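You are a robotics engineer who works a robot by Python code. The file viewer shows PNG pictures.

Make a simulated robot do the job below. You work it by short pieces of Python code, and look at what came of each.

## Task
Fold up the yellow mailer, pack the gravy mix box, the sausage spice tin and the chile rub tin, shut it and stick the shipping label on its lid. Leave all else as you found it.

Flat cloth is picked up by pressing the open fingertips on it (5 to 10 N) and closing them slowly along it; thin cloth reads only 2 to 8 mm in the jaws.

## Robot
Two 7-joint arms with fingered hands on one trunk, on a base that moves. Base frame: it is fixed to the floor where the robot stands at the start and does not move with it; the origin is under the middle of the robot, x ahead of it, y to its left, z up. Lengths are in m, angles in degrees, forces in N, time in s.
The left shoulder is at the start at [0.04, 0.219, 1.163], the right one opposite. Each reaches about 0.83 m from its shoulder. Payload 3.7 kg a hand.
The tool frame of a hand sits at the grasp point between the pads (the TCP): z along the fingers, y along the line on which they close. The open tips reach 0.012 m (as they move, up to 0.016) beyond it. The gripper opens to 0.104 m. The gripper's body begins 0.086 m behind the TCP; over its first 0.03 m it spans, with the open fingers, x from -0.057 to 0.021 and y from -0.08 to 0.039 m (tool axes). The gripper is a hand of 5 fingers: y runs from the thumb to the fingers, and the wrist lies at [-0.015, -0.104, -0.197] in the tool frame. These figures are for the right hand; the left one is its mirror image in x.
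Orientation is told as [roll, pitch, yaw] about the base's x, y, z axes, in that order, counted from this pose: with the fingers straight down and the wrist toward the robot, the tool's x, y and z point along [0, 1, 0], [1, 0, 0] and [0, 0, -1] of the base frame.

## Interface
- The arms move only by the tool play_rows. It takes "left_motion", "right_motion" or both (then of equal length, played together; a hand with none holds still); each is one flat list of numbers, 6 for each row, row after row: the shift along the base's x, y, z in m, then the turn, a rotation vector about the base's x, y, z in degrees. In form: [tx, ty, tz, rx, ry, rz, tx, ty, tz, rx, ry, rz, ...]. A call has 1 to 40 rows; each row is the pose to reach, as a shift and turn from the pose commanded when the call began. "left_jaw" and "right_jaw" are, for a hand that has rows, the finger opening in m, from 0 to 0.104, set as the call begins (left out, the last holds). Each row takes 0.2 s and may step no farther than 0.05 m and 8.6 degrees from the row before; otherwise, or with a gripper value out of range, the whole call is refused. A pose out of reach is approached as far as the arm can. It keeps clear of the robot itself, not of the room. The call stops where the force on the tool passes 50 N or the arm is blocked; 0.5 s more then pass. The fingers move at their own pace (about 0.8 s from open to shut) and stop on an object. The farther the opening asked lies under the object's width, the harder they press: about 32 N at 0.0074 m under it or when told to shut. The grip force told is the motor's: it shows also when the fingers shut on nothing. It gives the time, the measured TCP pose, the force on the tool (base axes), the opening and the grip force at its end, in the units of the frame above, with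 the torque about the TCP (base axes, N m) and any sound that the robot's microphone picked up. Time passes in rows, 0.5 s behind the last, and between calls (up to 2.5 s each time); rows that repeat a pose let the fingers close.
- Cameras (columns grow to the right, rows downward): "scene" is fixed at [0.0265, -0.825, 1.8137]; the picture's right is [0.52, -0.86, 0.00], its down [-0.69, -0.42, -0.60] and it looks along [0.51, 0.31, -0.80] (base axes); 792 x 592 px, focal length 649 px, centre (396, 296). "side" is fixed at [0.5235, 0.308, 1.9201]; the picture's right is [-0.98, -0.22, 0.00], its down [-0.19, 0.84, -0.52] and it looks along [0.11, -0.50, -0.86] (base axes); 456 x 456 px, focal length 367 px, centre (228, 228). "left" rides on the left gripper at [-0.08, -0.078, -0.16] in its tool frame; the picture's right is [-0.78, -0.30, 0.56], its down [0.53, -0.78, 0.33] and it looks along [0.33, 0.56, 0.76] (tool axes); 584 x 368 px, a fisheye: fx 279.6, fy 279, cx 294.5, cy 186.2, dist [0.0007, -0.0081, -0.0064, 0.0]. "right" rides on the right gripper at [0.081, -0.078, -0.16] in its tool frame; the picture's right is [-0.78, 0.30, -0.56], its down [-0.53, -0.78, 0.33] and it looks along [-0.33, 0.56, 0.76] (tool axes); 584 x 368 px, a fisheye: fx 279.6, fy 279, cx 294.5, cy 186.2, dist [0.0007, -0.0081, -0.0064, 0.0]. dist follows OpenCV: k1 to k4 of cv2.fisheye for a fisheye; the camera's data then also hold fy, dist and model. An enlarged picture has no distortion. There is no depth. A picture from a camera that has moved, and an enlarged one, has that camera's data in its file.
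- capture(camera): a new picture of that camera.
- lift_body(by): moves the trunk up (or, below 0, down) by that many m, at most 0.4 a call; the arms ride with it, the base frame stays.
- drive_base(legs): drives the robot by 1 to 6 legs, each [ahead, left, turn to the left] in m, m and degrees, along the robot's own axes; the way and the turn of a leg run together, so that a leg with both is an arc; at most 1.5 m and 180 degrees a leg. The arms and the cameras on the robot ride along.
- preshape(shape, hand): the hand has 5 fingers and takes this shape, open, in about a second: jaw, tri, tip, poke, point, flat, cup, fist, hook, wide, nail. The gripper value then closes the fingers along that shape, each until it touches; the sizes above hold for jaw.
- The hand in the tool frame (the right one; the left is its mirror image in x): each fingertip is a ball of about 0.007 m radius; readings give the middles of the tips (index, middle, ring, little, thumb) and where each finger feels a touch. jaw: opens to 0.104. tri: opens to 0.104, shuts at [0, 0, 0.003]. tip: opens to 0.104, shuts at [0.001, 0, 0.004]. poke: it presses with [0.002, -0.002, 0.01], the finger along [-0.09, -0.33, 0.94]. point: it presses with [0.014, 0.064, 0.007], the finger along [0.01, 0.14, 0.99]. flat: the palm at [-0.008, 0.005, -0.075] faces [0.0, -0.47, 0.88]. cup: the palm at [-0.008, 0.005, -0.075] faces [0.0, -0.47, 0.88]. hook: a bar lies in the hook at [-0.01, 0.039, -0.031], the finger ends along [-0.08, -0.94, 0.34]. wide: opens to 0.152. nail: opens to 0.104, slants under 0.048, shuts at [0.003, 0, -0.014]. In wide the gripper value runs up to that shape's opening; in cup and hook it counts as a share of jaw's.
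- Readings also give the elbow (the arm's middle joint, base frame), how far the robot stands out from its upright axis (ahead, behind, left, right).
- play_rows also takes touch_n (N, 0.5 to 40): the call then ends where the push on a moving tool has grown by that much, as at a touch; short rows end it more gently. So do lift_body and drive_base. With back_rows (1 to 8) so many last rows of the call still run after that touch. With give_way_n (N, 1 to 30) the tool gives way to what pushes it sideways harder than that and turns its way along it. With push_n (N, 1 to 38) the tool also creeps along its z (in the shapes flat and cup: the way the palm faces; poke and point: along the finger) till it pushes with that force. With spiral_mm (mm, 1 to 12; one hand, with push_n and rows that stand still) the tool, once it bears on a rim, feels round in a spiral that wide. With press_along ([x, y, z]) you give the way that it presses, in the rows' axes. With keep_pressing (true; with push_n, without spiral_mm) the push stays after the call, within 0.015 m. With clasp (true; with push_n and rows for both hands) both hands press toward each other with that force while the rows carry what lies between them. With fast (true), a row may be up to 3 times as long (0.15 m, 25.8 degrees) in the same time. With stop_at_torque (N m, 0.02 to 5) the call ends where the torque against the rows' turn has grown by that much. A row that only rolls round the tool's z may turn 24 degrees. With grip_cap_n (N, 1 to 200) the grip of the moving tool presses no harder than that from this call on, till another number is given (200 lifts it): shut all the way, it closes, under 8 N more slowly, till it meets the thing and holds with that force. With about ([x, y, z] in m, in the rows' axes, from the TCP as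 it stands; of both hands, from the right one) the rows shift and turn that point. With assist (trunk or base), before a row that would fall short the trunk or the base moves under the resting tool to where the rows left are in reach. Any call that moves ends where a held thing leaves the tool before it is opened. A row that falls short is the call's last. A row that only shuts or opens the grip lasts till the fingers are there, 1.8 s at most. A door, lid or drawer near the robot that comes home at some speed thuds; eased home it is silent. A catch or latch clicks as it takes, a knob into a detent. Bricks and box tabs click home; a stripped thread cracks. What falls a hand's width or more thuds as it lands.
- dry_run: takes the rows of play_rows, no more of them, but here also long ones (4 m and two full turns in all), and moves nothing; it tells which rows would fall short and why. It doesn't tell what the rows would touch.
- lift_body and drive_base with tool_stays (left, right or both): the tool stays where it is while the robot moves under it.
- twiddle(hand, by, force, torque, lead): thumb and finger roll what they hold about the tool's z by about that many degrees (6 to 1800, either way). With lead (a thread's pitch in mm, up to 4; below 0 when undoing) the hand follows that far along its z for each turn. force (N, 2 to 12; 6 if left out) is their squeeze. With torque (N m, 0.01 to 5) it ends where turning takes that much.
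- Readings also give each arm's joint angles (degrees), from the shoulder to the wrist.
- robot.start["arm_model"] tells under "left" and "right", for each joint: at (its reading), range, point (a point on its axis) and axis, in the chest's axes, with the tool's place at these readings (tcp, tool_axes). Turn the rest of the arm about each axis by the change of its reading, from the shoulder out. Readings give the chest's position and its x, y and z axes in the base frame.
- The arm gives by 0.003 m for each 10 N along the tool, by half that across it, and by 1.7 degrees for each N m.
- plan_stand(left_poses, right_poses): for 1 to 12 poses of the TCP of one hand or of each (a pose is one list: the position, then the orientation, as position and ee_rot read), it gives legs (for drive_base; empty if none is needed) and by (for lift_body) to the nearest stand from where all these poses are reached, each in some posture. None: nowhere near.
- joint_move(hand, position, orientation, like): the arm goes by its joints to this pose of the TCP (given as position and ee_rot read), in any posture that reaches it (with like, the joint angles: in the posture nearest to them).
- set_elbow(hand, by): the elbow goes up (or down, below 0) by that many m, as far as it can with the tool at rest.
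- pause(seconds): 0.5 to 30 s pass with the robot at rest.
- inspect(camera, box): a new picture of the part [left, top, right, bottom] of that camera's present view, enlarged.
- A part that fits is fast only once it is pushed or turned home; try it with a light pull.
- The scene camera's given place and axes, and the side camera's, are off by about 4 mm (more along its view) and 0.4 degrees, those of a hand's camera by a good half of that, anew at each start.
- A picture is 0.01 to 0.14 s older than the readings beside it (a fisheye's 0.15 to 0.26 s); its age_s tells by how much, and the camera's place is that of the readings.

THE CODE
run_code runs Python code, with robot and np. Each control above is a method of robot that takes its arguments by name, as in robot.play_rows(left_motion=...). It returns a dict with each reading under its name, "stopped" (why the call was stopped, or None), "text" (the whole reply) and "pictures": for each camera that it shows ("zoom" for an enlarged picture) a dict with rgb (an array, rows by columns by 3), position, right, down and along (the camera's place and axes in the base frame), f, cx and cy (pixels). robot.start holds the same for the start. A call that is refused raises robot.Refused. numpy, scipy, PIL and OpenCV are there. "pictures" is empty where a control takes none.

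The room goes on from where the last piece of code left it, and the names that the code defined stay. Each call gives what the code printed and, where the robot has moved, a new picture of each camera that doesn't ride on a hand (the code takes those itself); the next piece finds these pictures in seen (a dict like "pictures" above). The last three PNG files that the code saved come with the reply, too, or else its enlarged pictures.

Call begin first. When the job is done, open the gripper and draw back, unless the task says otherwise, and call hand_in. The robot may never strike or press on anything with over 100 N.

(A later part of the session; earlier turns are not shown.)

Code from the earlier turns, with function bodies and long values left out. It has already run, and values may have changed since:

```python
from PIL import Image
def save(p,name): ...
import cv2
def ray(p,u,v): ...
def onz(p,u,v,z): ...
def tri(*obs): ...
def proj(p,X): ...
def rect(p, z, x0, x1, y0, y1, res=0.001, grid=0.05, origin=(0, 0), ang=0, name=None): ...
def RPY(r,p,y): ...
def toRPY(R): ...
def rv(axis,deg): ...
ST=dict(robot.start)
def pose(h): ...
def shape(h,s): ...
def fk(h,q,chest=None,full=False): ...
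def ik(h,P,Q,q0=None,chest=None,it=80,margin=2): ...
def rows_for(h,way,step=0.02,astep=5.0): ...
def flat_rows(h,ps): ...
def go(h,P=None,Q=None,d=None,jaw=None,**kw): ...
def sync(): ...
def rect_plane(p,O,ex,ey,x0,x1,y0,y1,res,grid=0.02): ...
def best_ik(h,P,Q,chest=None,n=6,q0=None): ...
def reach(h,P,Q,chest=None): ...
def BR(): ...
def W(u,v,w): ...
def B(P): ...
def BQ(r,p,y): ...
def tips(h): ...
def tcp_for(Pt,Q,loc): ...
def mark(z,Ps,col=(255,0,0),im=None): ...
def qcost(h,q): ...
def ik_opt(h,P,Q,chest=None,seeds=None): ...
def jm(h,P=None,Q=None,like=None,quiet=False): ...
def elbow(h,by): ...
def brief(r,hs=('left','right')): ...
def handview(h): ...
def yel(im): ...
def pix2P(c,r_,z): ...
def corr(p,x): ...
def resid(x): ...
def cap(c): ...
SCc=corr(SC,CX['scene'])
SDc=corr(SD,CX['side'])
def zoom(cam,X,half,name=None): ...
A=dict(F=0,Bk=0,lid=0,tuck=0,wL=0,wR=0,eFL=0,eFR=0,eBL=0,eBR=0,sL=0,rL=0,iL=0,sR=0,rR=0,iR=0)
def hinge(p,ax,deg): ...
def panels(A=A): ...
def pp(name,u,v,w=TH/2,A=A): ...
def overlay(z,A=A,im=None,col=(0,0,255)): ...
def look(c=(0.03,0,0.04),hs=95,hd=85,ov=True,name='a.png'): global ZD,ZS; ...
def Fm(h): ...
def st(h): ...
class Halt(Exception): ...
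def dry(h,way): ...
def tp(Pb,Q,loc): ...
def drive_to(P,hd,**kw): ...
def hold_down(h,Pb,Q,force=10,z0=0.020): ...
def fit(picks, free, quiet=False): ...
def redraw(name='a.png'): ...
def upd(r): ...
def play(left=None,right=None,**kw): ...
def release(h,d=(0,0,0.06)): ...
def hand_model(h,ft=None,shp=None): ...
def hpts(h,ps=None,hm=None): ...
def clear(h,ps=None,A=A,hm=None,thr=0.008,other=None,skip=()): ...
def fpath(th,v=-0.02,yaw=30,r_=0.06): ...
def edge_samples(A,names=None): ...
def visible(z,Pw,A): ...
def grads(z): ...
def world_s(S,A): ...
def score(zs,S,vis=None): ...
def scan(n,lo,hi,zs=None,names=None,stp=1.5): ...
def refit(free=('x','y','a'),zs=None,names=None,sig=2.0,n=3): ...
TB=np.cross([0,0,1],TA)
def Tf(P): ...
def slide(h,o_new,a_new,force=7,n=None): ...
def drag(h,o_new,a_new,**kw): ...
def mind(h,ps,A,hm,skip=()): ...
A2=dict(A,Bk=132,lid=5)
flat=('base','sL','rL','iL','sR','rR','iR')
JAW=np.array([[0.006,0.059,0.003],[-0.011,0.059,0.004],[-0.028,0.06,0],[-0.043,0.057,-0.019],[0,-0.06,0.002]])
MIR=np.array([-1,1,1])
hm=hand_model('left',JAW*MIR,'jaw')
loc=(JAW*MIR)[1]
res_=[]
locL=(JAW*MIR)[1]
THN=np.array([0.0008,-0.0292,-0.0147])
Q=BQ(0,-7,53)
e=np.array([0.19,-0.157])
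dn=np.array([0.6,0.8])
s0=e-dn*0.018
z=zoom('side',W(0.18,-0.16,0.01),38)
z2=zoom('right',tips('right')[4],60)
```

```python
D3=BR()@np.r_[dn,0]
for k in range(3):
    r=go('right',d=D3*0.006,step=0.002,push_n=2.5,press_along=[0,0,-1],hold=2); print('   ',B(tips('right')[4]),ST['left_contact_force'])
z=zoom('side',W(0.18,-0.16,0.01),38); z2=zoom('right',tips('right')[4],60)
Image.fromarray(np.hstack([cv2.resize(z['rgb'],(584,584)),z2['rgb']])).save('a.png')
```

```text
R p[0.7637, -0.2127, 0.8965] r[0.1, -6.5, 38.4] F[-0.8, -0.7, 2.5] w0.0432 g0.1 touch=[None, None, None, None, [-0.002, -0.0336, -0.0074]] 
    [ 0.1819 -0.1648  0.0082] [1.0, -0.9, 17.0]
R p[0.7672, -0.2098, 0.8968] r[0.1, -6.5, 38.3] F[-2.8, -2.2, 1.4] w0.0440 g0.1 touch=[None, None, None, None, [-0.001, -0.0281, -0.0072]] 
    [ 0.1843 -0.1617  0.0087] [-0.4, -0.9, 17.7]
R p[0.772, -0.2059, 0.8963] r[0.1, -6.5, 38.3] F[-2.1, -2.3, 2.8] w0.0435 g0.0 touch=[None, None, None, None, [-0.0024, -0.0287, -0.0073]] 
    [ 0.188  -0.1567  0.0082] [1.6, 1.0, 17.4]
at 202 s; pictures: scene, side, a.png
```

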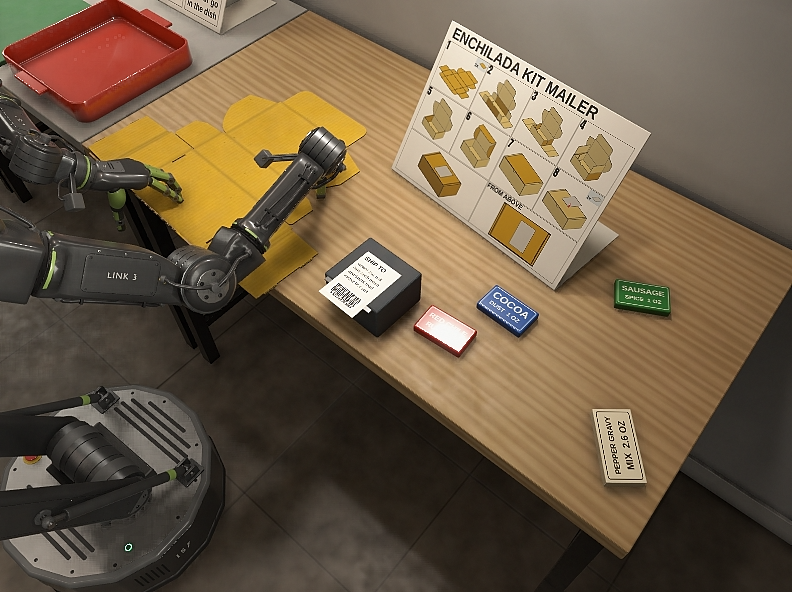

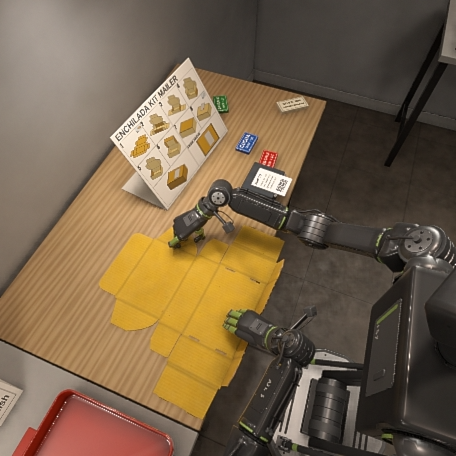

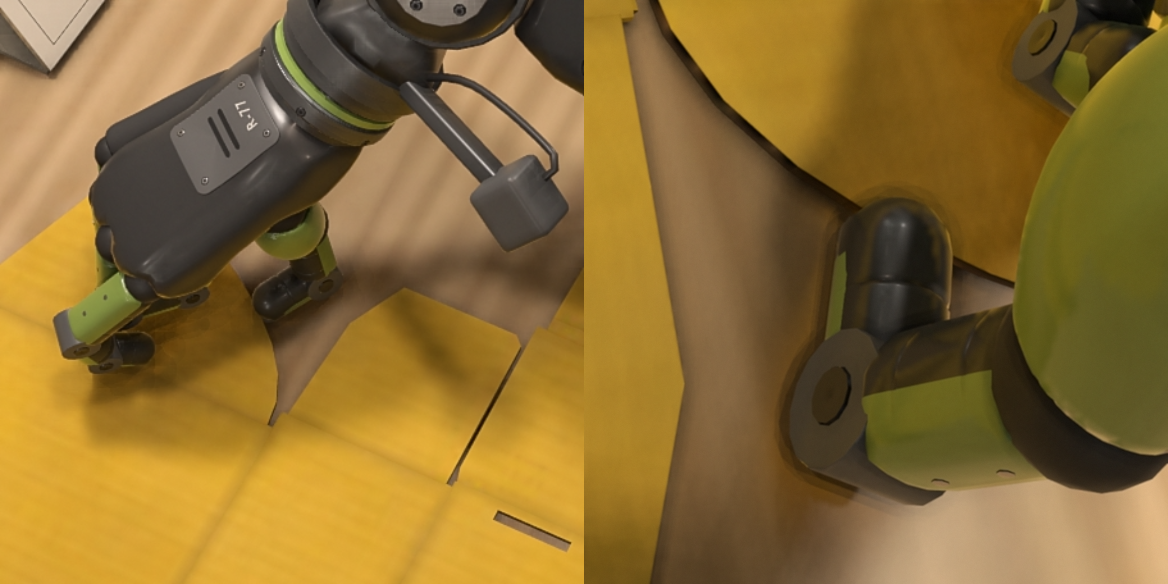

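```python
r=go('right',d=D3*0.004+[0,0,0.012],step=0.0015,hold=2); print('   ',B(tips('right')[4]),ST['left_contact_force'])
z=zoom('side',W(0.18,-0.16,0.01),38); z2=zoom('right',tips('right')[4],60)
Image.fromarray(np.hstack([cv2.resize(z['rgb'],(584,584)),z2['rgb']])).save('a.png')
```

```text
R p[0.7761, -0.2025, 0.9053] r[0.1, -6.5, 38.4] F[-2.4, -2.4, -0.5] w0.0435 g0.1 touch=[None, None, None, None, [-0.0003, -0.0255, -0.0077]] 
    [ 0.1911 -0.1524  0.0172] [1.1, 1.5, 18.5]
at 207 s; pictures: scene, side, a.png
```

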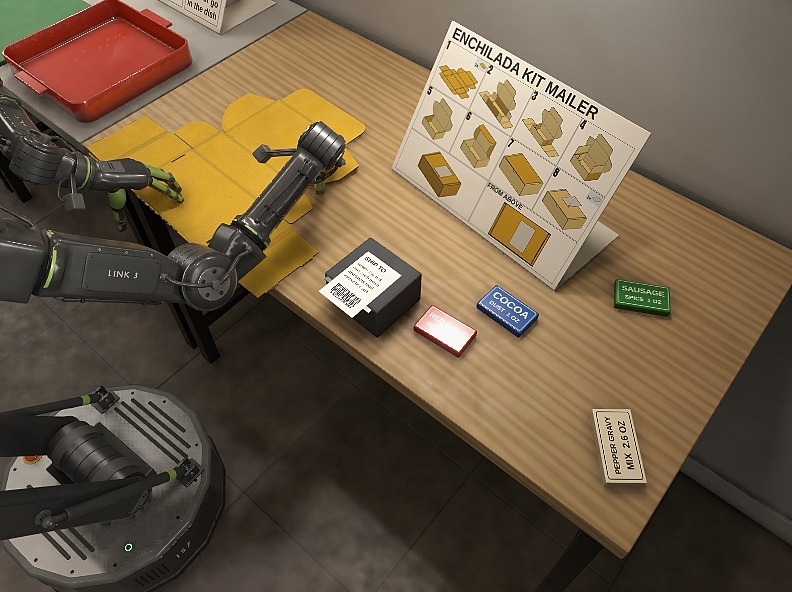

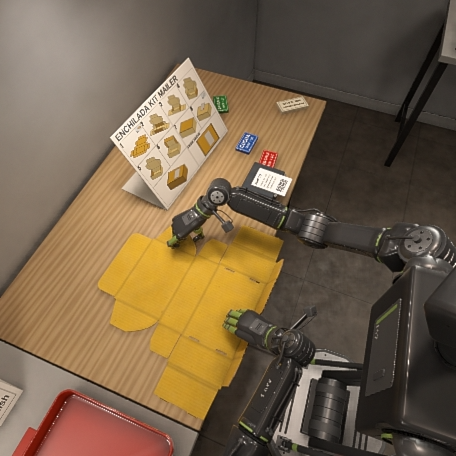

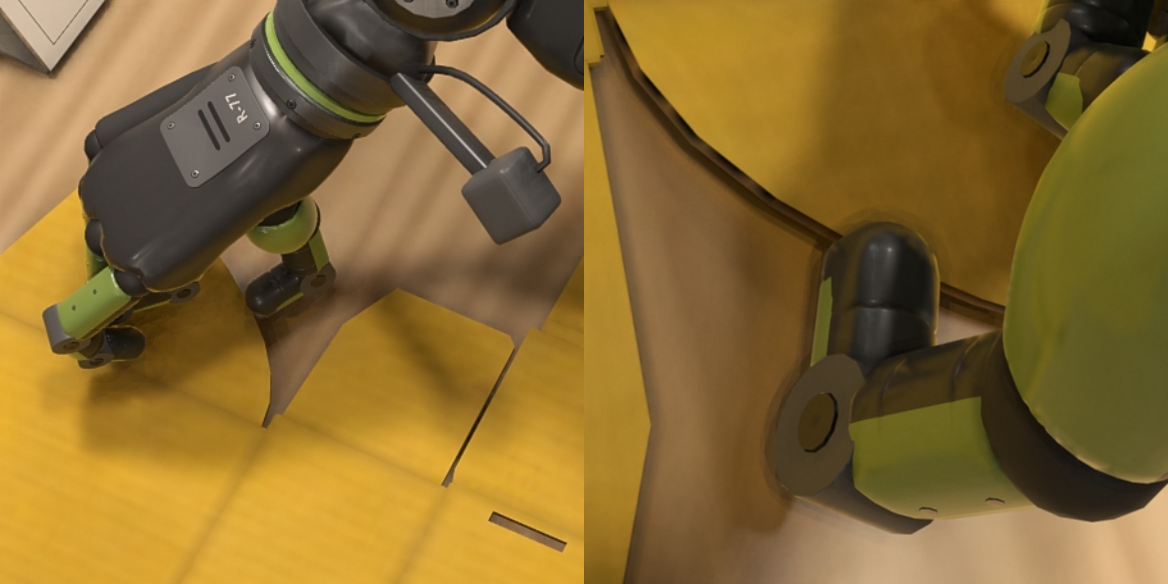

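```python
go('right',d=[0,0,-0.006],step=0.003,quiet=True); go('right',d=-D3*0.02,step=0.005,quiet=True); go('right',d=[0,0,0.06],quiet=True)
PR=[tri((SCc,*a),(SDc,*b)) for a,b in [((370,237),(242,188)),((421,274),(257,162)),((376,312),(287,171)),((325,274),(274,197))]]
for p,e_ in PR: print(p,e_,B(p))
look(hs=110,hd=100); refit(('x','y','a','F'),sig=3,n=4); redraw()
def edge_u(v):
    # u of the table's front edge at v
    p0=Tf(W(0,v,0))[0]; return -p0/(Tf(W(1,v,0))[0]-p0)
print([round(edge_u(v),4) for v in(-0.24,-0.1,0,0.1,0.24)])
```

```text
[ 0.6402 -0.4093  0.9728] [0.0023, 0.0023] [ 0.1322 -0.3626  0.0728]
[ 0.612  -0.5253  0.9766] [0.0024, 0.0024] [ 0.1343 -0.4819  0.0766]
[ 0.5078 -0.504   0.981 ] [0.0023, 0.0023] [ 0.0281 -0.4877  0.081 ]
[ 0.5326 -0.3918  0.9773] [0.001, 0.001] [ 0.0237 -0.3729  0.0773]
refit {'x': 608.2, 'y': -25.0, 'a': -12.7, 'F': 72.8} moved [ 3.9  0.1  5.8 -0.1] score 61.0->87.0
[np.float64(-0.0402), np.float64(-0.0479), np.float64(-0.0534), np.float64(-0.0589), np.float64(-0.0666)]
at 212 s; pictures: scene, side, a.png
```

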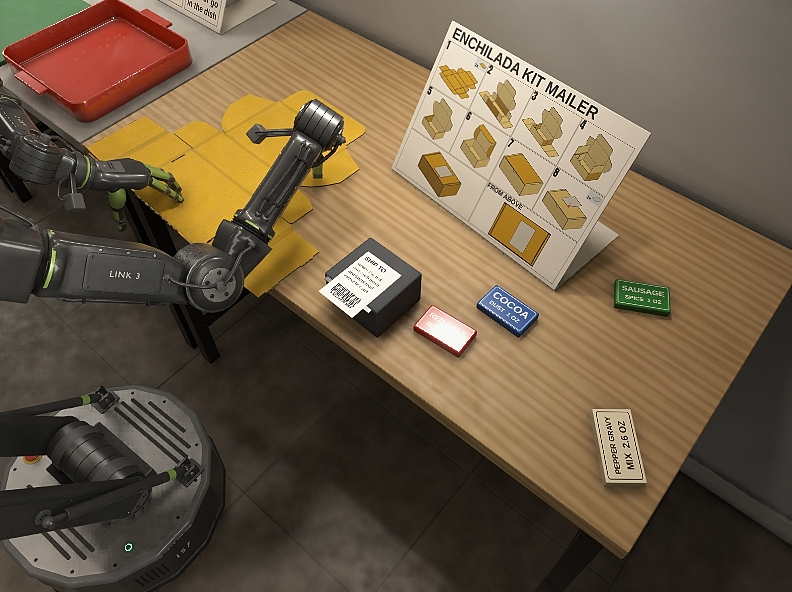

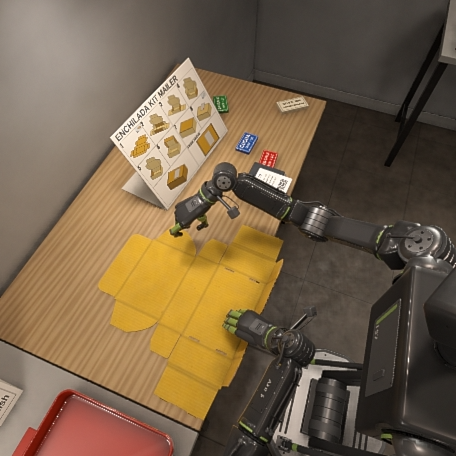

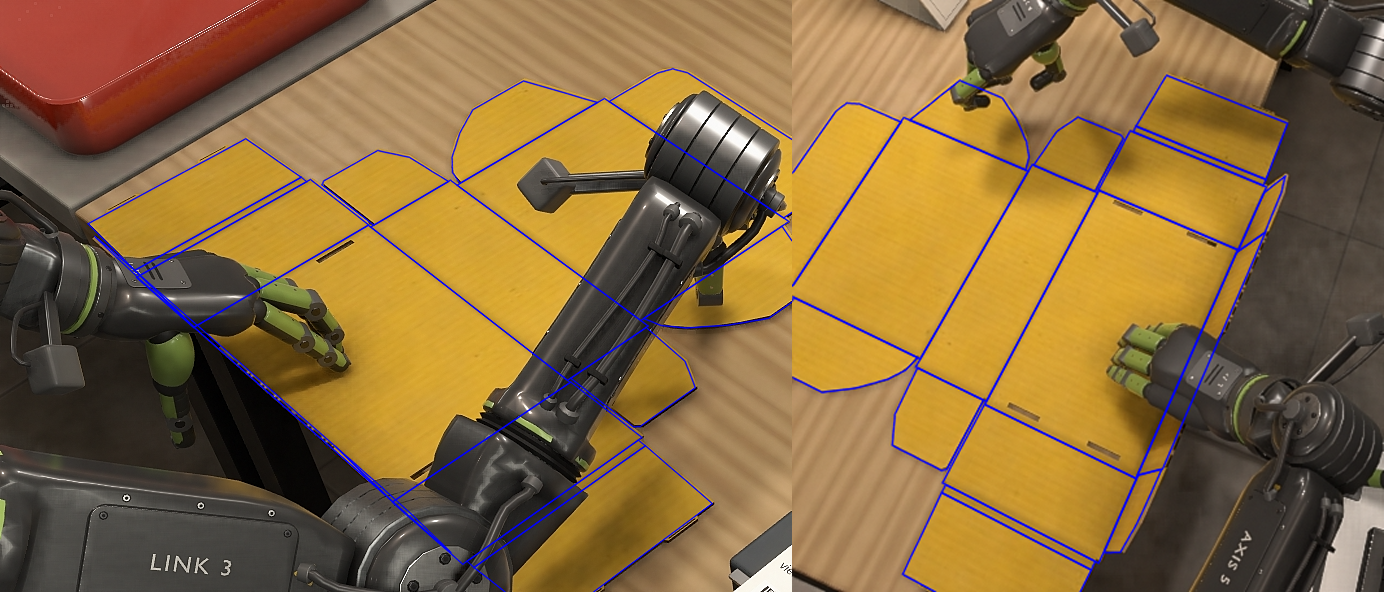

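```python
release('left',(0,0,0.016)); go('left',jaw=0.104,hold=3,quiet=True)
locL=np.array(ST['left_fingertips'][1]); Q=BQ(0,3,0); print(locL)
play(left=[tp((-0.045,0.0,0.016),Q,locL),tp((-0.062,0.0,0.014),Q,locL)],step=0.006,quiet=True); print(clear('left',skip=('base',)))
play(left=[tp((-0.080,0.0,0.014),Q,locL)],step=0.003); st('left')
look(hs=110,hd=100); refit(('x','y','a'),sig=5,n=4); print([B(t) for t in tips('left')[:3]],edge_u(0))
r=go('left',d=[0,0,-0.012],step=0.002,hold=3); print([B(t) for t in tips('left')[:3]])
look(hs=110,hd=100)
```

```text
[0.0105 0.0588 0.0045]
lit1-F 8, mid3-table 6
L p[0.4704, -0.0053, 0.9207] r[-0.3, 2.7, -13.1] F[0.5, -0.5, 0.1] w0.0967 g0.1 
left B [-0.1387 -0.0112  0.0207] q [53.5, 5.8, -86.2, 123.1, 21.7, -112.7, 90.7] elbow [0.4897, 0.2916, 1.0414]
refit {'x': 601.7, 'y': -23.6, 'a': -12.7} moved [-6.4  1.4 -0. ] score 58.9->87.5
[array([-0.0742, -0.0184,  0.0146]), array([-0.0735, -0.001 ,  0.0134]), array([-0.0723,  0.0148,  0.0179])] -0.04681415377840398
L p[0.4694, -0.0042, 0.9116] r[0.1, 2.2, -12.9] F[0.6, 0.6, 5.9] w0.0966 g0.1 touch=[None, [0.0118, 0.0622, 0.0122], None, None, None] 
[array([-0.0746, -0.0169,  0.0057]), array([-0.0747,  0.0001,  0.0049]), array([-0.0736,  0.0159,  0.0096])]
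at 225 s; pictures: scene, side, a.png
```

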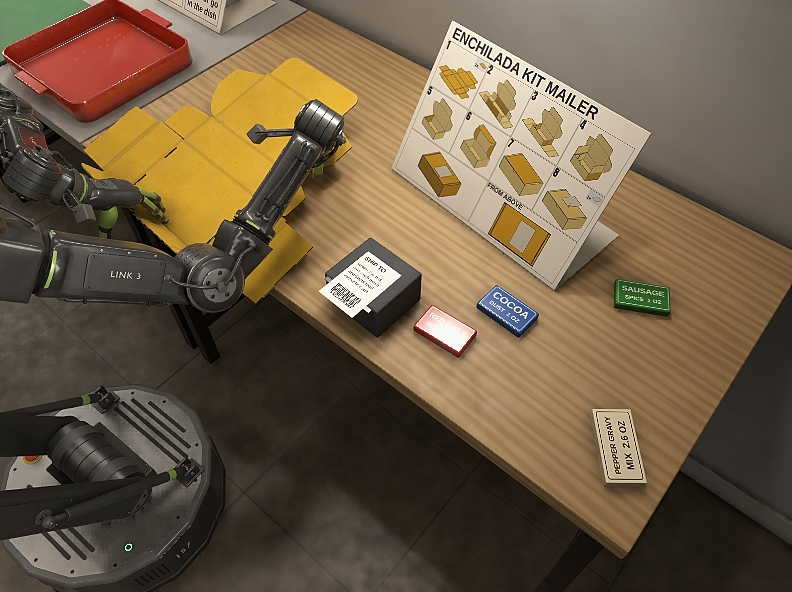

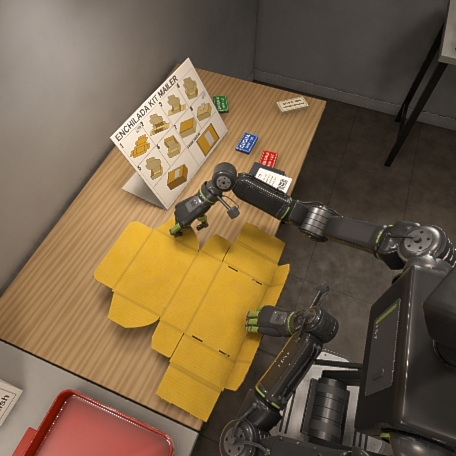

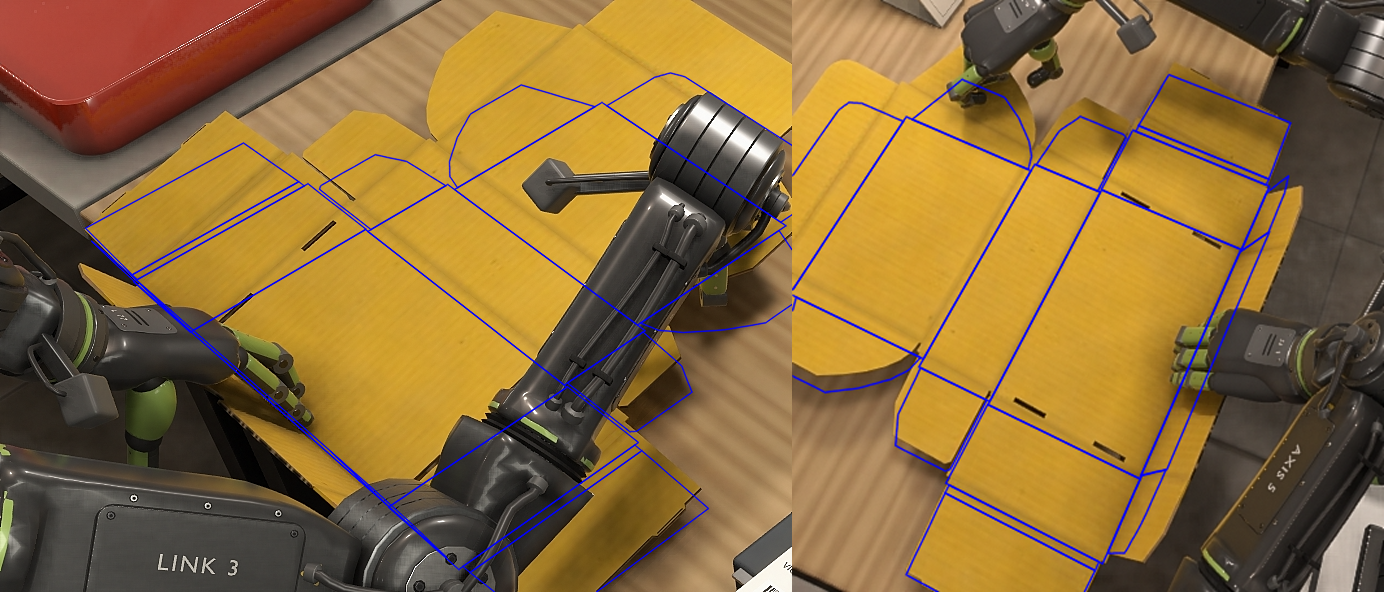

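```python
_panels=panels; A['tilt']=0; A['tu']=edge_u(0)
def panels(A=A):
    T,poly=_panels(A)
    if A.get('tilt',0):
        ax=BR().T@(-TB); R=rv(ax,A['tilt']); p=np.array([A['tu'],0,0]); M=np.eye(4);M[:3,:3]=R;M[:3,3]=p-R@p
        T={k:M@v for k,v in T.items()}
    return T,poly
A['Bk']=-4;A['lid']=-2
scan('tilt',5,25,names=list(panels()[0]),stp=1); refit(('x','y','a','tilt','Bk','lid','F'),sig=2,n=3); redraw()
for uv in[(0.19,-0.157),(0.2,-0.143),(0.221,-0.1765),(0.274,-0.1765)]: print(B(pp('wR',*uv,0)))
print(B(pp('eBR',0.136,-0.19,0)),B(pp('eBR',0.1485,-0.165,0)),[B(t) for t in tips('right')[[4,0]]])
```

```text
tilt=16.0 (score 81.6, next 56.4); refit {'x': 600.8, 'y': -23.3, 'a': -12.8, 'tilt': 14.5, 'Bk': -1.0, 'lid': -1.7, 'F': 71.5} moved [-0.9  0.3 -0.1 -1.5  3.   0.3 -1.3] score 81.6->84.4
[ 0.1834 -0.1574  0.0539]
[ 0.1932 -0.1434  0.0561]
[ 0.2138 -0.1769  0.0599]
[ 0.2657 -0.1769  0.0706]
[ 0.1308 -0.1903  0.0419] [ 0.1429 -0.1653  0.0452] [array([ 0.179 , -0.1752,  0.0739]), array([ 0.216 , -0.1304,  0.0792])]
at 225 s; pictures: a.png
```

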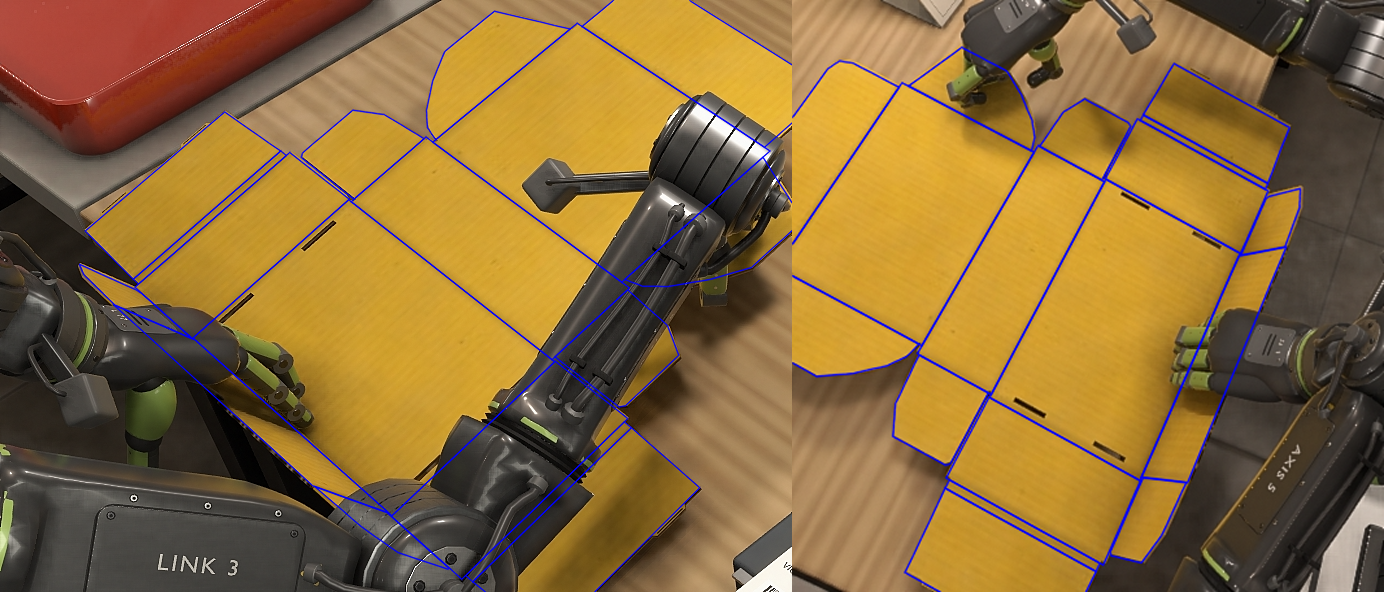

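```python
def on_panel(n,pt,Qrel,loc,A=A):
    T,_=panels(A); Q=BR()@T[n][:3,:3]@Qrel; return (pp(n,*pt,A=A)-Q@np.array(loc),Q)
def wrist_b(ps): return B(ps[0]+ps[1]@[-0.015,-0.104,-0.197])
for yaw in (55,70):
  for pit in (-25,-35):
    Qr=RPY(0,pit,yaw); dn=np.array([np.cos(np.radians(yaw)),np.sin(np.radians(yaw))])
    for s in (-0.02,0.016):
        pt=np.r_[np.array([0.192,-0.158])+dn*s,-0.0095]; ps=on_panel('lid',pt,Qr,THN)
        print(yaw,pit,s,clear('right',ps,thr=0.012),'| wrist',wrist_b(ps))
    for th in (45,65):
        A2=dict(A,tilt=0,Bk=th,lid=0); ps=on_panel('lid',pt,Qr,THN,A2); print('     th',th,clear('right',ps,A2,thr=0.012),'| wrist',wrist_b(ps),reach('right',*ps))
```

```text
55 -25 -0.02 idx3-wR 4, mid2-wR 6, mid3-wR 7 | wrist [ 0.0806 -0.3041  0.1573]
55 -25 0.016 idx3-lid 4, th3-wR 1, th2-wR 2, mid2-wR 6 | wrist [ 0.1008 -0.2746  0.1618]
     th 45 idx3-lid 4, th3-wR 1, th2-wR 2, mid2-wR 6 | wrist [ 0.0287 -0.2726  0.1261] [  18.3948   15.8265    6.3057   89.7333   87.6354  -48.7099 -100.2272]
     th 65 idx3-lid 4, th3-wR 1, th2-wR 2, mid2-wR 6, cam-sR 7, cam-rR 7, cam-iR 9, cam-table 10 | wrist [-0.011  -0.2726  0.1018] [  11.3828    8.4498   14.1348   95.941   100.6248  -53.1297 -127.6778]
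55 -35 -0.02 mid2-wR 10, mid3-wR 11 | wrist [ 0.0744 -0.3209  0.128 ]
55 -35 0.016 th3-wR 1, th2-wR 4, mid2-wR 9 | wrist [ 0.0945 -0.2914  0.1326]
     th 45 th3-wR 1, th2-wR 4, mid2-wR 9 | wrist [ 0.0394 -0.2898  0.0983] [  20.4816   10.3433   14.5657   82.2322   97.4134  -60.3946 -114.5842]
     th 65 th3-wR 1, th2-wR 4, mid2-wR 9, cam-sR -8, strut-sR 9, cam-rR -12, strut-rR 5, cam-iR -13, strut-iR 4, cam-table -10 | wrist [ 0.0086 -0.2898  0.0794] [  15.9964    4.3838   21.3738   87.1455  106.1195  -68.8545 -136.0075]
70 -25 -0.02 idx3-wR 4, mid2-wR 6, mid3-wR 7 | wrist [ 0.1199 -0.3203  0.1652]
70 -25 0.016 idx3-lid 4, th3-wR 1, th2-wR 1, mid2-wR 6 | wrist [ 0.1319 -0.2865  0.1681]
     th 45 idx3-lid 4, th3-wR 1, th2-wR 1, mid2-wR 6 | wrist [ 0.0511 -0.2845  0.1485] [  23.5581   18.3872    5.2305   85.9119   85.4295  -62.2664 -103.7832]
     th 65 idx3-lid 4, th3-wR 1, th2-wR 1, mid2-wR 6 | wrist [ 0.0024 -0.2845  0.1306] [  14.3703   13.8163   11.5672   95.9937   93.1469  -60.9041 -125.0754]
70 -35 -0.02 mid2-wR 10, mid3-wR 11 | wrist [ 0.1184 -0.3397  0.1368]
70 -35 0.016 th3-wR 1, th2-wR 3, mid2-wR 9 | wrist [ 0.1304 -0.3059  0.1398]
     th 45 th3-wR 1, th2-wR 3, mid2-wR 9 | wrist [ 0.0652 -0.3042  0.1242] [  25.8896   14.7948   11.7007   77.7235   93.6023  -72.1023 -114.9293]
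     th 65 th3-wR 1, th2-wR 3, mid2-wR 9, cam-iR 4, cam-table 7 | wrist [ 0.024  -0.3042  0.1126] [  18.7227   10.5219   17.5005   87.2216   99.361   -74.8042 -133.2886]
at 225 s; pictures: none, as the robot has not moved
```

```python
def boxd(P,lo,hi): return np.linalg.norm(np.maximum(0,np.maximum(np.array(lo)-P,P-np.array(hi))),axis=1)
OBST={'table':([0,-1.28,-0.04],[0.68,0.0,0]),'table2':([0,0,-0.04],[0.7,1.2,0.0]),'printer':([0.01,-0.80,0],[0.155,-0.672,0.08]),'dish':([0.0,0.045,0],[0.36,0.34,0.075])}
def arm_clear(h,q=None):
    if q is None:
        el=np.array(ST[h+'_elbow']); p,R=pose(h)
    else: p,R,pts,_=fk(h,q,None,True); el=pts[3]
    wr=p+R@[0.015 if h=='left' else -0.015,-0.104,-0.197]; P=np.linspace(el,wr,10); rad=np.linspace(0.065,0.05,10); Pt=np.array([Tf(x) for x in P])
    return {k:round(float((boxd(Pt,*v)-rad).min()*1000)) for k,v in OBST.items() if (boxd(Pt,*v)-rad).min()<0.06}
def st(h): print(h,'B',B(pose(h)[0]),'q',ST[h+'_joint angles'],'elb z',ST[h+'_elbow'][2],arm_clear(h))
elbow('right',0.06)
yaw=68; Qr=RPY(0,-28,yaw); dn=np.array([np.cos(np.radians(yaw)),np.sin(np.radians(yaw))]); e=np.array([0.192,-0.158])
p1=on_panel('lid',np.r_[e-dn*0.022,0.02],Qr,THN); p2=on_panel('lid',np.r_[e-dn*0.022,-0.011],Qr,THN); p3=on_panel('lid',np.r_[e+dn*0.016,-0.011],Qr,THN)
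play(right=[p1],quiet=True); st('right'); play(right=[p2,p3],step=0.005); st('right'); print(clear('right'),ST['left_contact_force'])
z=zoom('side',W(0.18,-0.16,0.05),38); z2=zoom('right',tips('right')[4],70)
Image.fromarray(np.hstack([cv2.resize(z['rgb'],(584,584)),z2['rgb']])).save('a.png')
```

```text
right elbow [0.3816, -0.3431, 1.0983] [55.6, 39.5, -42.6, 71.4, 77.9, -62.9, -30.0]
right B [ 0.185  -0.1506  0.0757] q [39.9, 40.0, -24.0, 71.1, 106.0, -59.1, -75.9] elb z 1.0491 {'printer': 36}
R p[0.776, -0.1797, 0.9491] r[-12.4, -32.4, 61.4] F[-0.3, 0.0, 0.2] w0.0435 g0.1 touch=[None, None, None, None, [-0.0043, -0.0406, -0.0299]] 
right B [ 0.2054 -0.1138  0.0491] q [42.5, 33.1, -25.9, 63.6, 103.1, -57.5, -79.5] elb z 1.0415 {'printer': 32}
idx3-lid 6, th3-wR 2, th2-wR 3, mid2-wR 6 [-0.3, 0.3, 5.3]
at 234 s; pictures: scene, side, a.png
```

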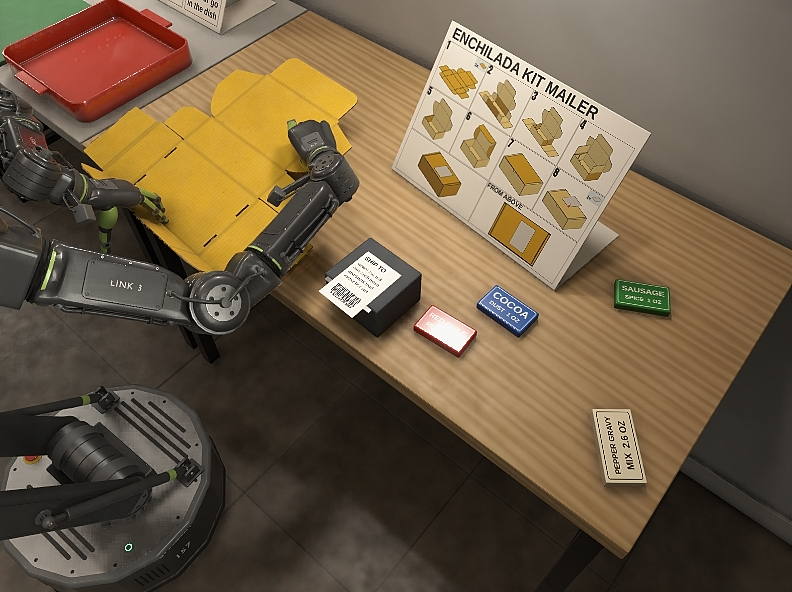

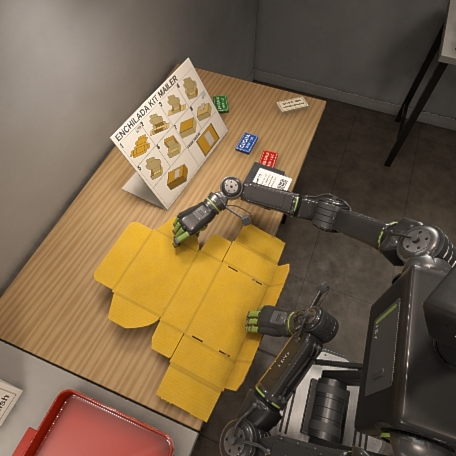

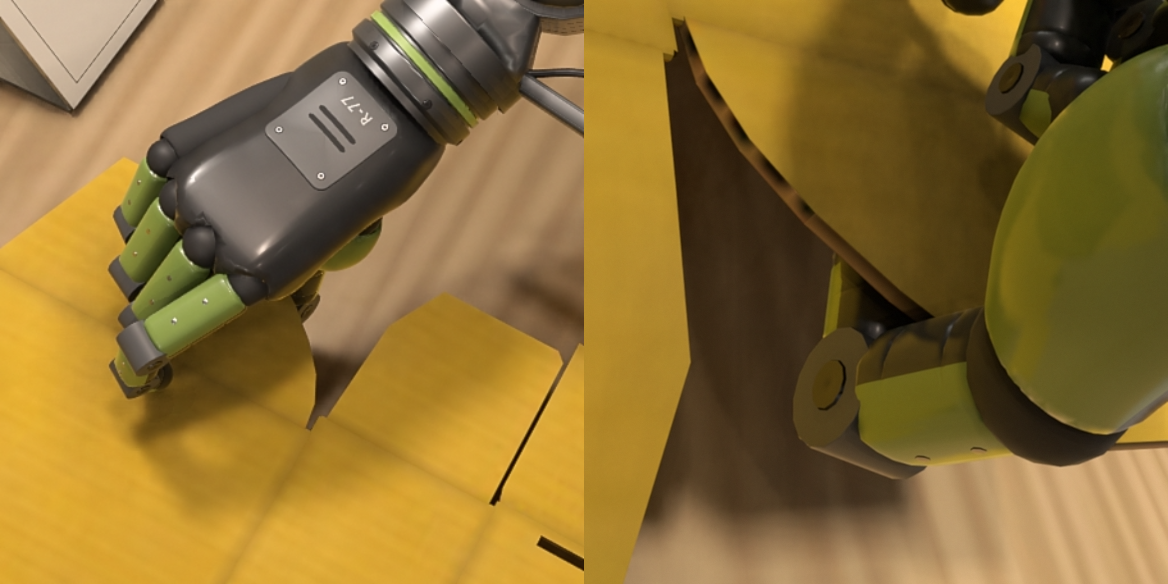

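```python
go('left',d=[0,0,0.018],step=0.003,quiet=True)
Q=BQ(0,-5,-8)
play(left=[tp((-0.05,0.0,0.028),BQ(0,0,-4),locL),tp((-0.018,0.0,0.026),Q,locL)],step=0.008)
play(left=[tp((-0.018,0.0,0.012),Q,locL)],step=0.002)
go('left',push_n=25,keep_pressing=True,press_along=[0,0,-1],hold=6); st('left'); print(ST['right_contact_force'],[B(t) for t in tips('left')[:3]])
A.update(tilt=0,Bk=20,lid=2)
look(c=(0.06,0,0.04),hs=110,hd=100); scan('Bk',10,30); refit(('x','y','a','Bk','lid','F'),sig=2,n=3); redraw(); print(clear('right'))
```

```text
L p[0.5229, -0.007, 0.9266] r[0.0, -4.8, -20.7] F[0.6, 0.5, 0.3] w0.0965 g0.0 
L p[0.5248, -0.0094, 0.9136] r[0.3, -5.9, -20.6] F[-1.5, 0.6, 5.9] w0.0957 g0.1 touch=[None, [0.0156, 0.0605, 0.011], None, None, [0.0051, -0.0386, -0.0515]] 
L p[0.5271, -0.0094, 0.9039] r[-0.1, -8.7, -20.4] F[-5.5, 5.9, 23.9] w0.0967 g0.1 touch=[None, [0.0096, 0.0638, 0.0118], None, None, None] 
left B [-0.075  -0.0027  0.0039] q [58.2, 12.4, -93.7, 119.9, 11.9, -96.1, 87.1] elb z 1.0597 {}
[-1.1, -1.0, -1.7] [array([-0.0176, -0.017 ,  0.0093]), array([-0.0142,  0.0003,  0.0099]), array([-0.013 ,  0.0155,  0.0131])]
Bk=22.0 (score 41.6, next 29.1); refit {'x': 601.4, 'y': -23.2, 'a': -12.1, 'Bk': 21.4, 'lid': 1.9, 'F': 71.2} moved [ 0.5  0.1  2.1 -0.6 -0.1 -0.4] score 94.9->101.3
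th3-wR -8, th2-wR 3
at 244 s; pictures: scene, side, a.png
```

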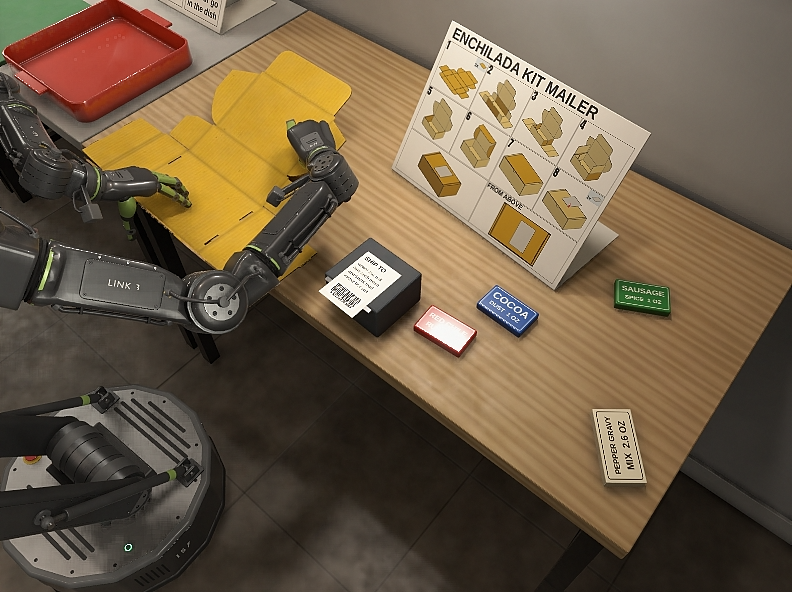

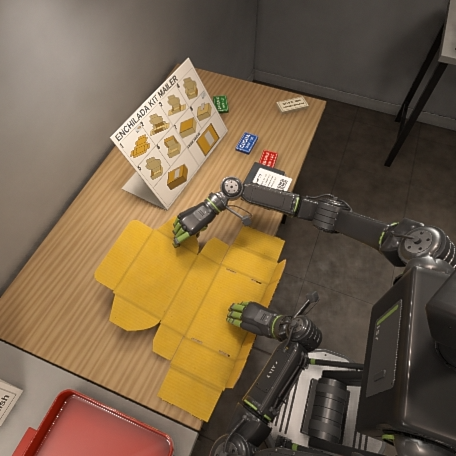

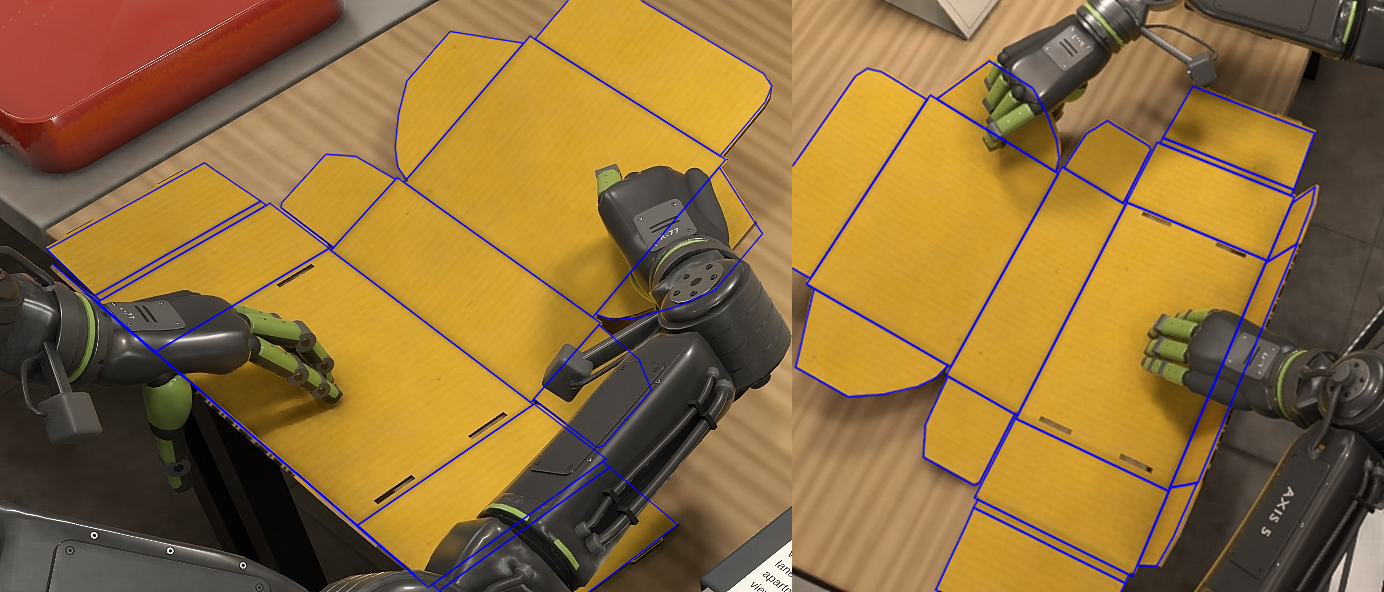

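```python
def in_panel(n,P,A=A): T,_=panels(A); return (np.linalg.inv(T[n])@np.r_[B(P),1])[:3]
tpt=in_panel('Bk',tips('right')[4]); print(tpt)
def bpath(th):
    A2=dict(A,Bk=th); hth=np.interp(th,[21,50,80],[14,42,58]); Q=BR()@rv([0,-1,0],hth)@RPY(0,-28,np.interp(th,[21,80],[68,80]))
    return (pp('Bk',0.2,-0.142,0.001,A=A2)-Q@THN,Q)
for th in (25,40,55,70,80):
    ps=bpath(th); q,e_=ik('right',*ps); print(th,clear('right',ps,dict(A,Bk=th,wR=12)),wrist_b(ps),q.round(),arm_clear('right',q))
```

```text
[ 0.1971 -0.1468  0.0013]
25 th3-wR -1, th2-wR 0 [ 0.112  -0.2891  0.1603] [ 41.  33. -24.  66. 104. -56. -85.] {'printer': 35}
40 th3-wR -1, th2-wR -1 [ 0.0771 -0.291   0.169 ] [ 33.  36. -20.  78. 106. -53. -96.] {'printer': 35}
55 th2-wR -1, th3-wR -1 [ 0.0425 -0.2925  0.174 ] [  26.   38.  -15.   88.  108.  -50. -106.] {'printer': 41}
70 th2-wR -2, th3-wR -1, ring2-wR 5 [ 0.01   -0.2936  0.1799] [  20.   40.  -12.   97.  109.  -49. -112.] {'printer': 53}
80 th2-wR -3, th3-wR -1, ring2-wR 3 [-0.0132 -0.2941  0.1796] [  15.   41.   -9.  102.  109.  -48. -117.] {'printer': 60}
at 244 s; pictures: none, as the robot has not moved
```

```python
def bpath(th):
    A2=dict(A,Bk=th); hth=np.interp(th,[21,50,80],[14,42,60]); Q=BR()@rv([0,-1,0],hth)@RPY(0,-28,np.interp(th,[21,80],[68,80]))
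    return (pp('Bk',0.198,-0.146,0.001,A=A2)-Q@THN,Q)
for a,b in((24,40),(44,60),(64,80)):
    play(right=[bpath(t) for t in range(a,b+1,4)],hold=2); st('right'); print('  L',ST['left_contact_force'])
    if min(list(arm_clear('right').values())+[99])<25: elbow('right',0.04)
A.update(Bk=72,lid=5,wR=15)
look(c=(0.06,0,0.1),hs=125,hd=110); scan('Bk',55,85,names=['Bk','eBL','eBR']); scan('lid',-5,25); refit(('x','y','a','Bk','lid','wR'),sig=2,n=3); redraw(); print(clear('right'))
```

```text
R p[0.7501, -0.1733, 0.9858] r[-37.3, -32.7, 79.1] F[0.9, 0.1, -0.7] w0.0439 g0.1 touch=[None, None, None, None, [0.0027, -0.0263, -0.0198]] 
right B [ 0.1768 -0.1158  0.0858] q [32.5, 36.8, -19.7, 79.7, 106.2, -51.9, -95.4] elb z 1.0219 {'printer': 33}
  L [-4.9, 5.0, 25.6]
R p[0.7149, -0.1657, 1.0128] r[-55.2, -28.3, 91.2] F[1.4, -0.8, -2.5] w0.0434 g0.0 touch=[None, None, None, None, [0.0032, -0.026, -0.0198]] 
right B [ 0.1408 -0.1157  0.1128] q [22.5, 38.6, -12.5, 92.7, 107.8, -49.4, -108.3] elb z 1.0046 {'printer': 41}
  L [-2.9, 6.0, 25.5]
R p[0.6731, -0.1568, 1.0259] r[-67.0, -21.7, 98.8] F[1.7, -2.2, -3.8] w0.0442 g0.1 touch=[None, None, None, None, [-0.0056, -0.0405, -0.0354]] 
right B [ 0.0981 -0.1157  0.1259] q [12.6, 40.0, -6.6, 103.3, 109.8, -48.0, -120.1] elb z 0.9971 {'printer': 56}
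  L [-3.6, 5.2, 25.9]
Bk=80.5 (score 15.4, next 10.9); lid=2.5 (score 33.6, next 17.2); refit {'x': 601.1, 'y': -23.6, 'a': -12.0, 'Bk': 80.2, 'lid': 3.4, 'wR': 13.6} moved [-0.2 -0.5  0.1 -0.3  0.9 -1.4] score 102.7->104.5
th3-wR 0, ring2-wR 3, th2-wR 3
at 252 s; pictures: scene, side, a.png
```

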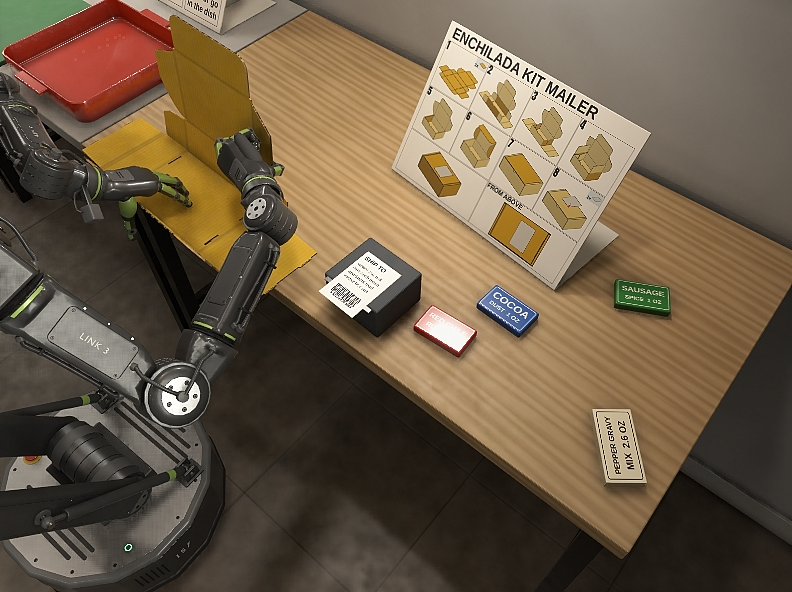

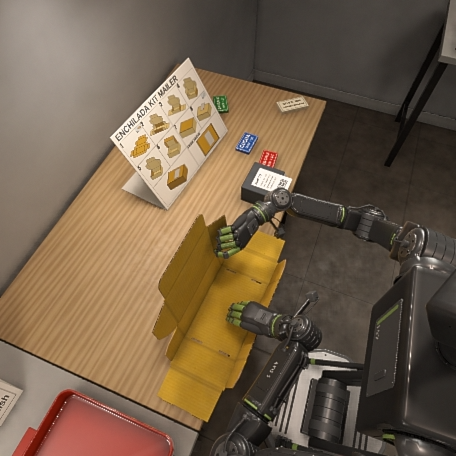

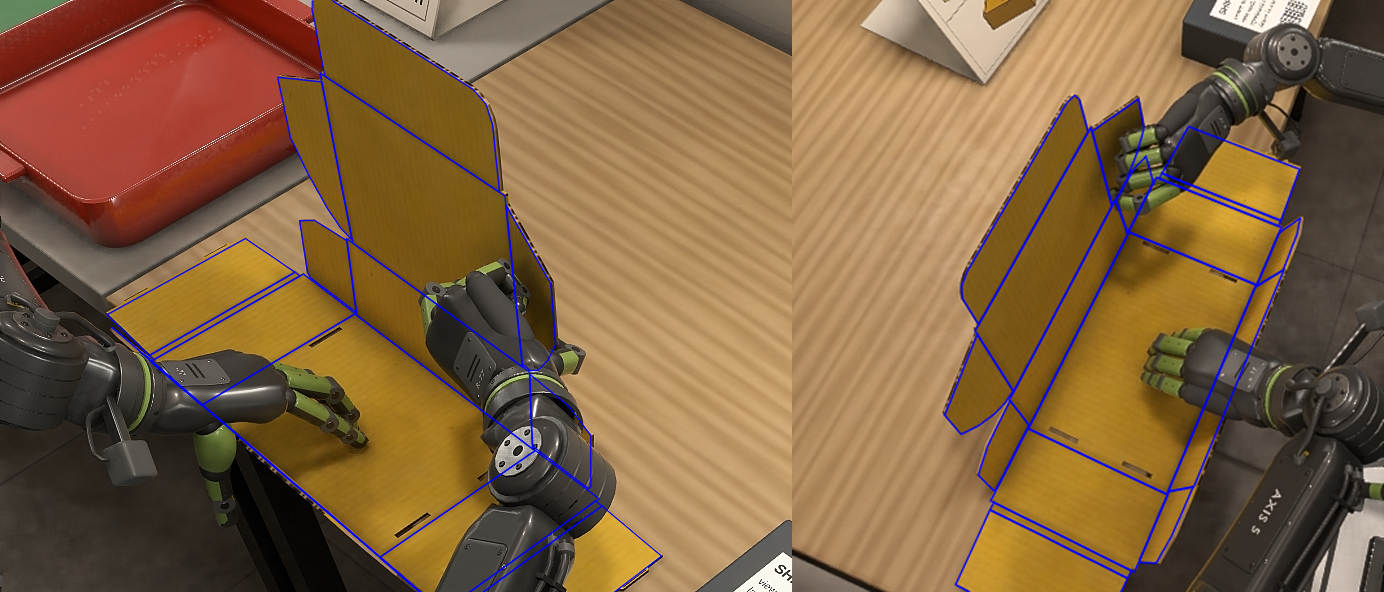

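```python
play(right=[bpath(t) for t in range(76,47,-4)],hold=2)
go('right',d=BR()@[-0.008,-0.05,0.0],step=0.008); go('right',d=BR()@[-0.02,-0.03,0.06],quiet=True)
A.update(Bk=48,lid=0,wR=2)
look(c=(0.06,0,0.1),hs=125,hd=110); scan('Bk',35,60); refit(('Bk','lid','wR'),sig=2,n=2); redraw()
def FR(z,y):
    z=np.array(z,float);z/=np.linalg.norm(z); y=np.array(y,float); y=y-z*(y@z); y/=np.linalg.norm(y); return np.c_[np.cross(y,z),y,z]
hmJ=hand_model('right',JAW,'jaw')
def b2(th,down=20,yawin=12,r_=0.105,v=-0.10):
    A2=dict(A,Bk=th,lid=1,wR=0); roll=np.interp(th,[45,90,135],[-25,0,15])
    Q0=rv([0,0,1],yawin)@rv([1,0,0],-down)@FR([0,1,0],[1,0,0]); Q=BR()@rv([0,-1,0],roll)@Q0
    T,_=panels(A2); n=BR()@T['Bk'][:3,2]
    P=pp('Bk',0.0775+r_,v,-0.008,A=A2)-Q@JAW[1]
    pts,rad,nms=hmJ; m=np.array([s[:3] in('idx','mid','rin','lit') and s[-1] in '23' for s in nms])
    d=((P+pts[m]@Q.T-pp('Bk',0.1,0,0,A=A2))@n+rad[m]).max()
    return (P-n*d,Q)
for th in (45,60,90,115,132):
    ps=b2(th); q=reach('right',*ps); print(th,clear('right',ps,dict(A,Bk=th),hmJ),wrist_b(ps),None if q is None else (q.round(),arm_clear('right',q)))
print(clear('left',None,dict(A,Bk=132,lid=4),skip=('base',),thr=0.015))
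```

```text
R p[0.7381, -0.17, 0.9979] r[-46.5, -31.4, 85.3] F[-1.7, -1.4, -0.9] w0.0438 g0.0 touch=[None, None, None, None, [-0.0045, -0.0402, -0.0309]] 
R p[0.7194, -0.2164, 0.9975] r[-46.5, -31.4, 85.2] F[-0.2, 0.2, 1.3] w0.0437 g0.1 
Bk=47.0 (score 57.2, next 34.1); refit {'Bk': 48.2, 'lid': -1.7, 'wR': 1.1} moved [ 1.2 -1.7 -0.9] score 116.4->116.6
45 idx2-lid 5, idx3-lid 7, idx1-wR -8, palm-wR -2, idx2-wR -1 [ 0.0899 -0.32    0.166 ] (array([ 34.,  19.,   8.,  71.,  75., -89.,  33.]), {'printer': 33})
60 idx2-lid 4, idx3-lid 6, idx1-wR -8, palm-wR -3, idx2-wR -1 [ 0.0546 -0.32    0.1771] (array([ 28.,  19.,  11.,  83.,  76., -88.,  31.]), {'printer': 37})
90 idx2-lid 2, idx3-lid 3, mid3-lid 8, idx1-wR -8, palm-wR -6, idx2-wR -1 [-0.0255 -0.32    0.1715] (array([ 14.,  15.,  19., 102.,  79., -85.,  21.]), {'printer': 50})
115 palm-wR -2 [-0.0774 -0.32    0.1518] (array([  5.,  11.,  24., 111.,  81., -85.,  12.]), {'printer': 55})
132 th3-F 1, ring3-lid 8, lit2-wR 7, lit3-wR 7, palm-wR 7, th3-eFR 0, th2-eFR 5 [-0.1092 -0.32    0.1276] (array([ -1.,   7.,  27., 114.,  84., -84.,   3.]), {})
th1-F 5, palm-F 14, th3-table -13
at 260 s; pictures: scene, side, a.png
```

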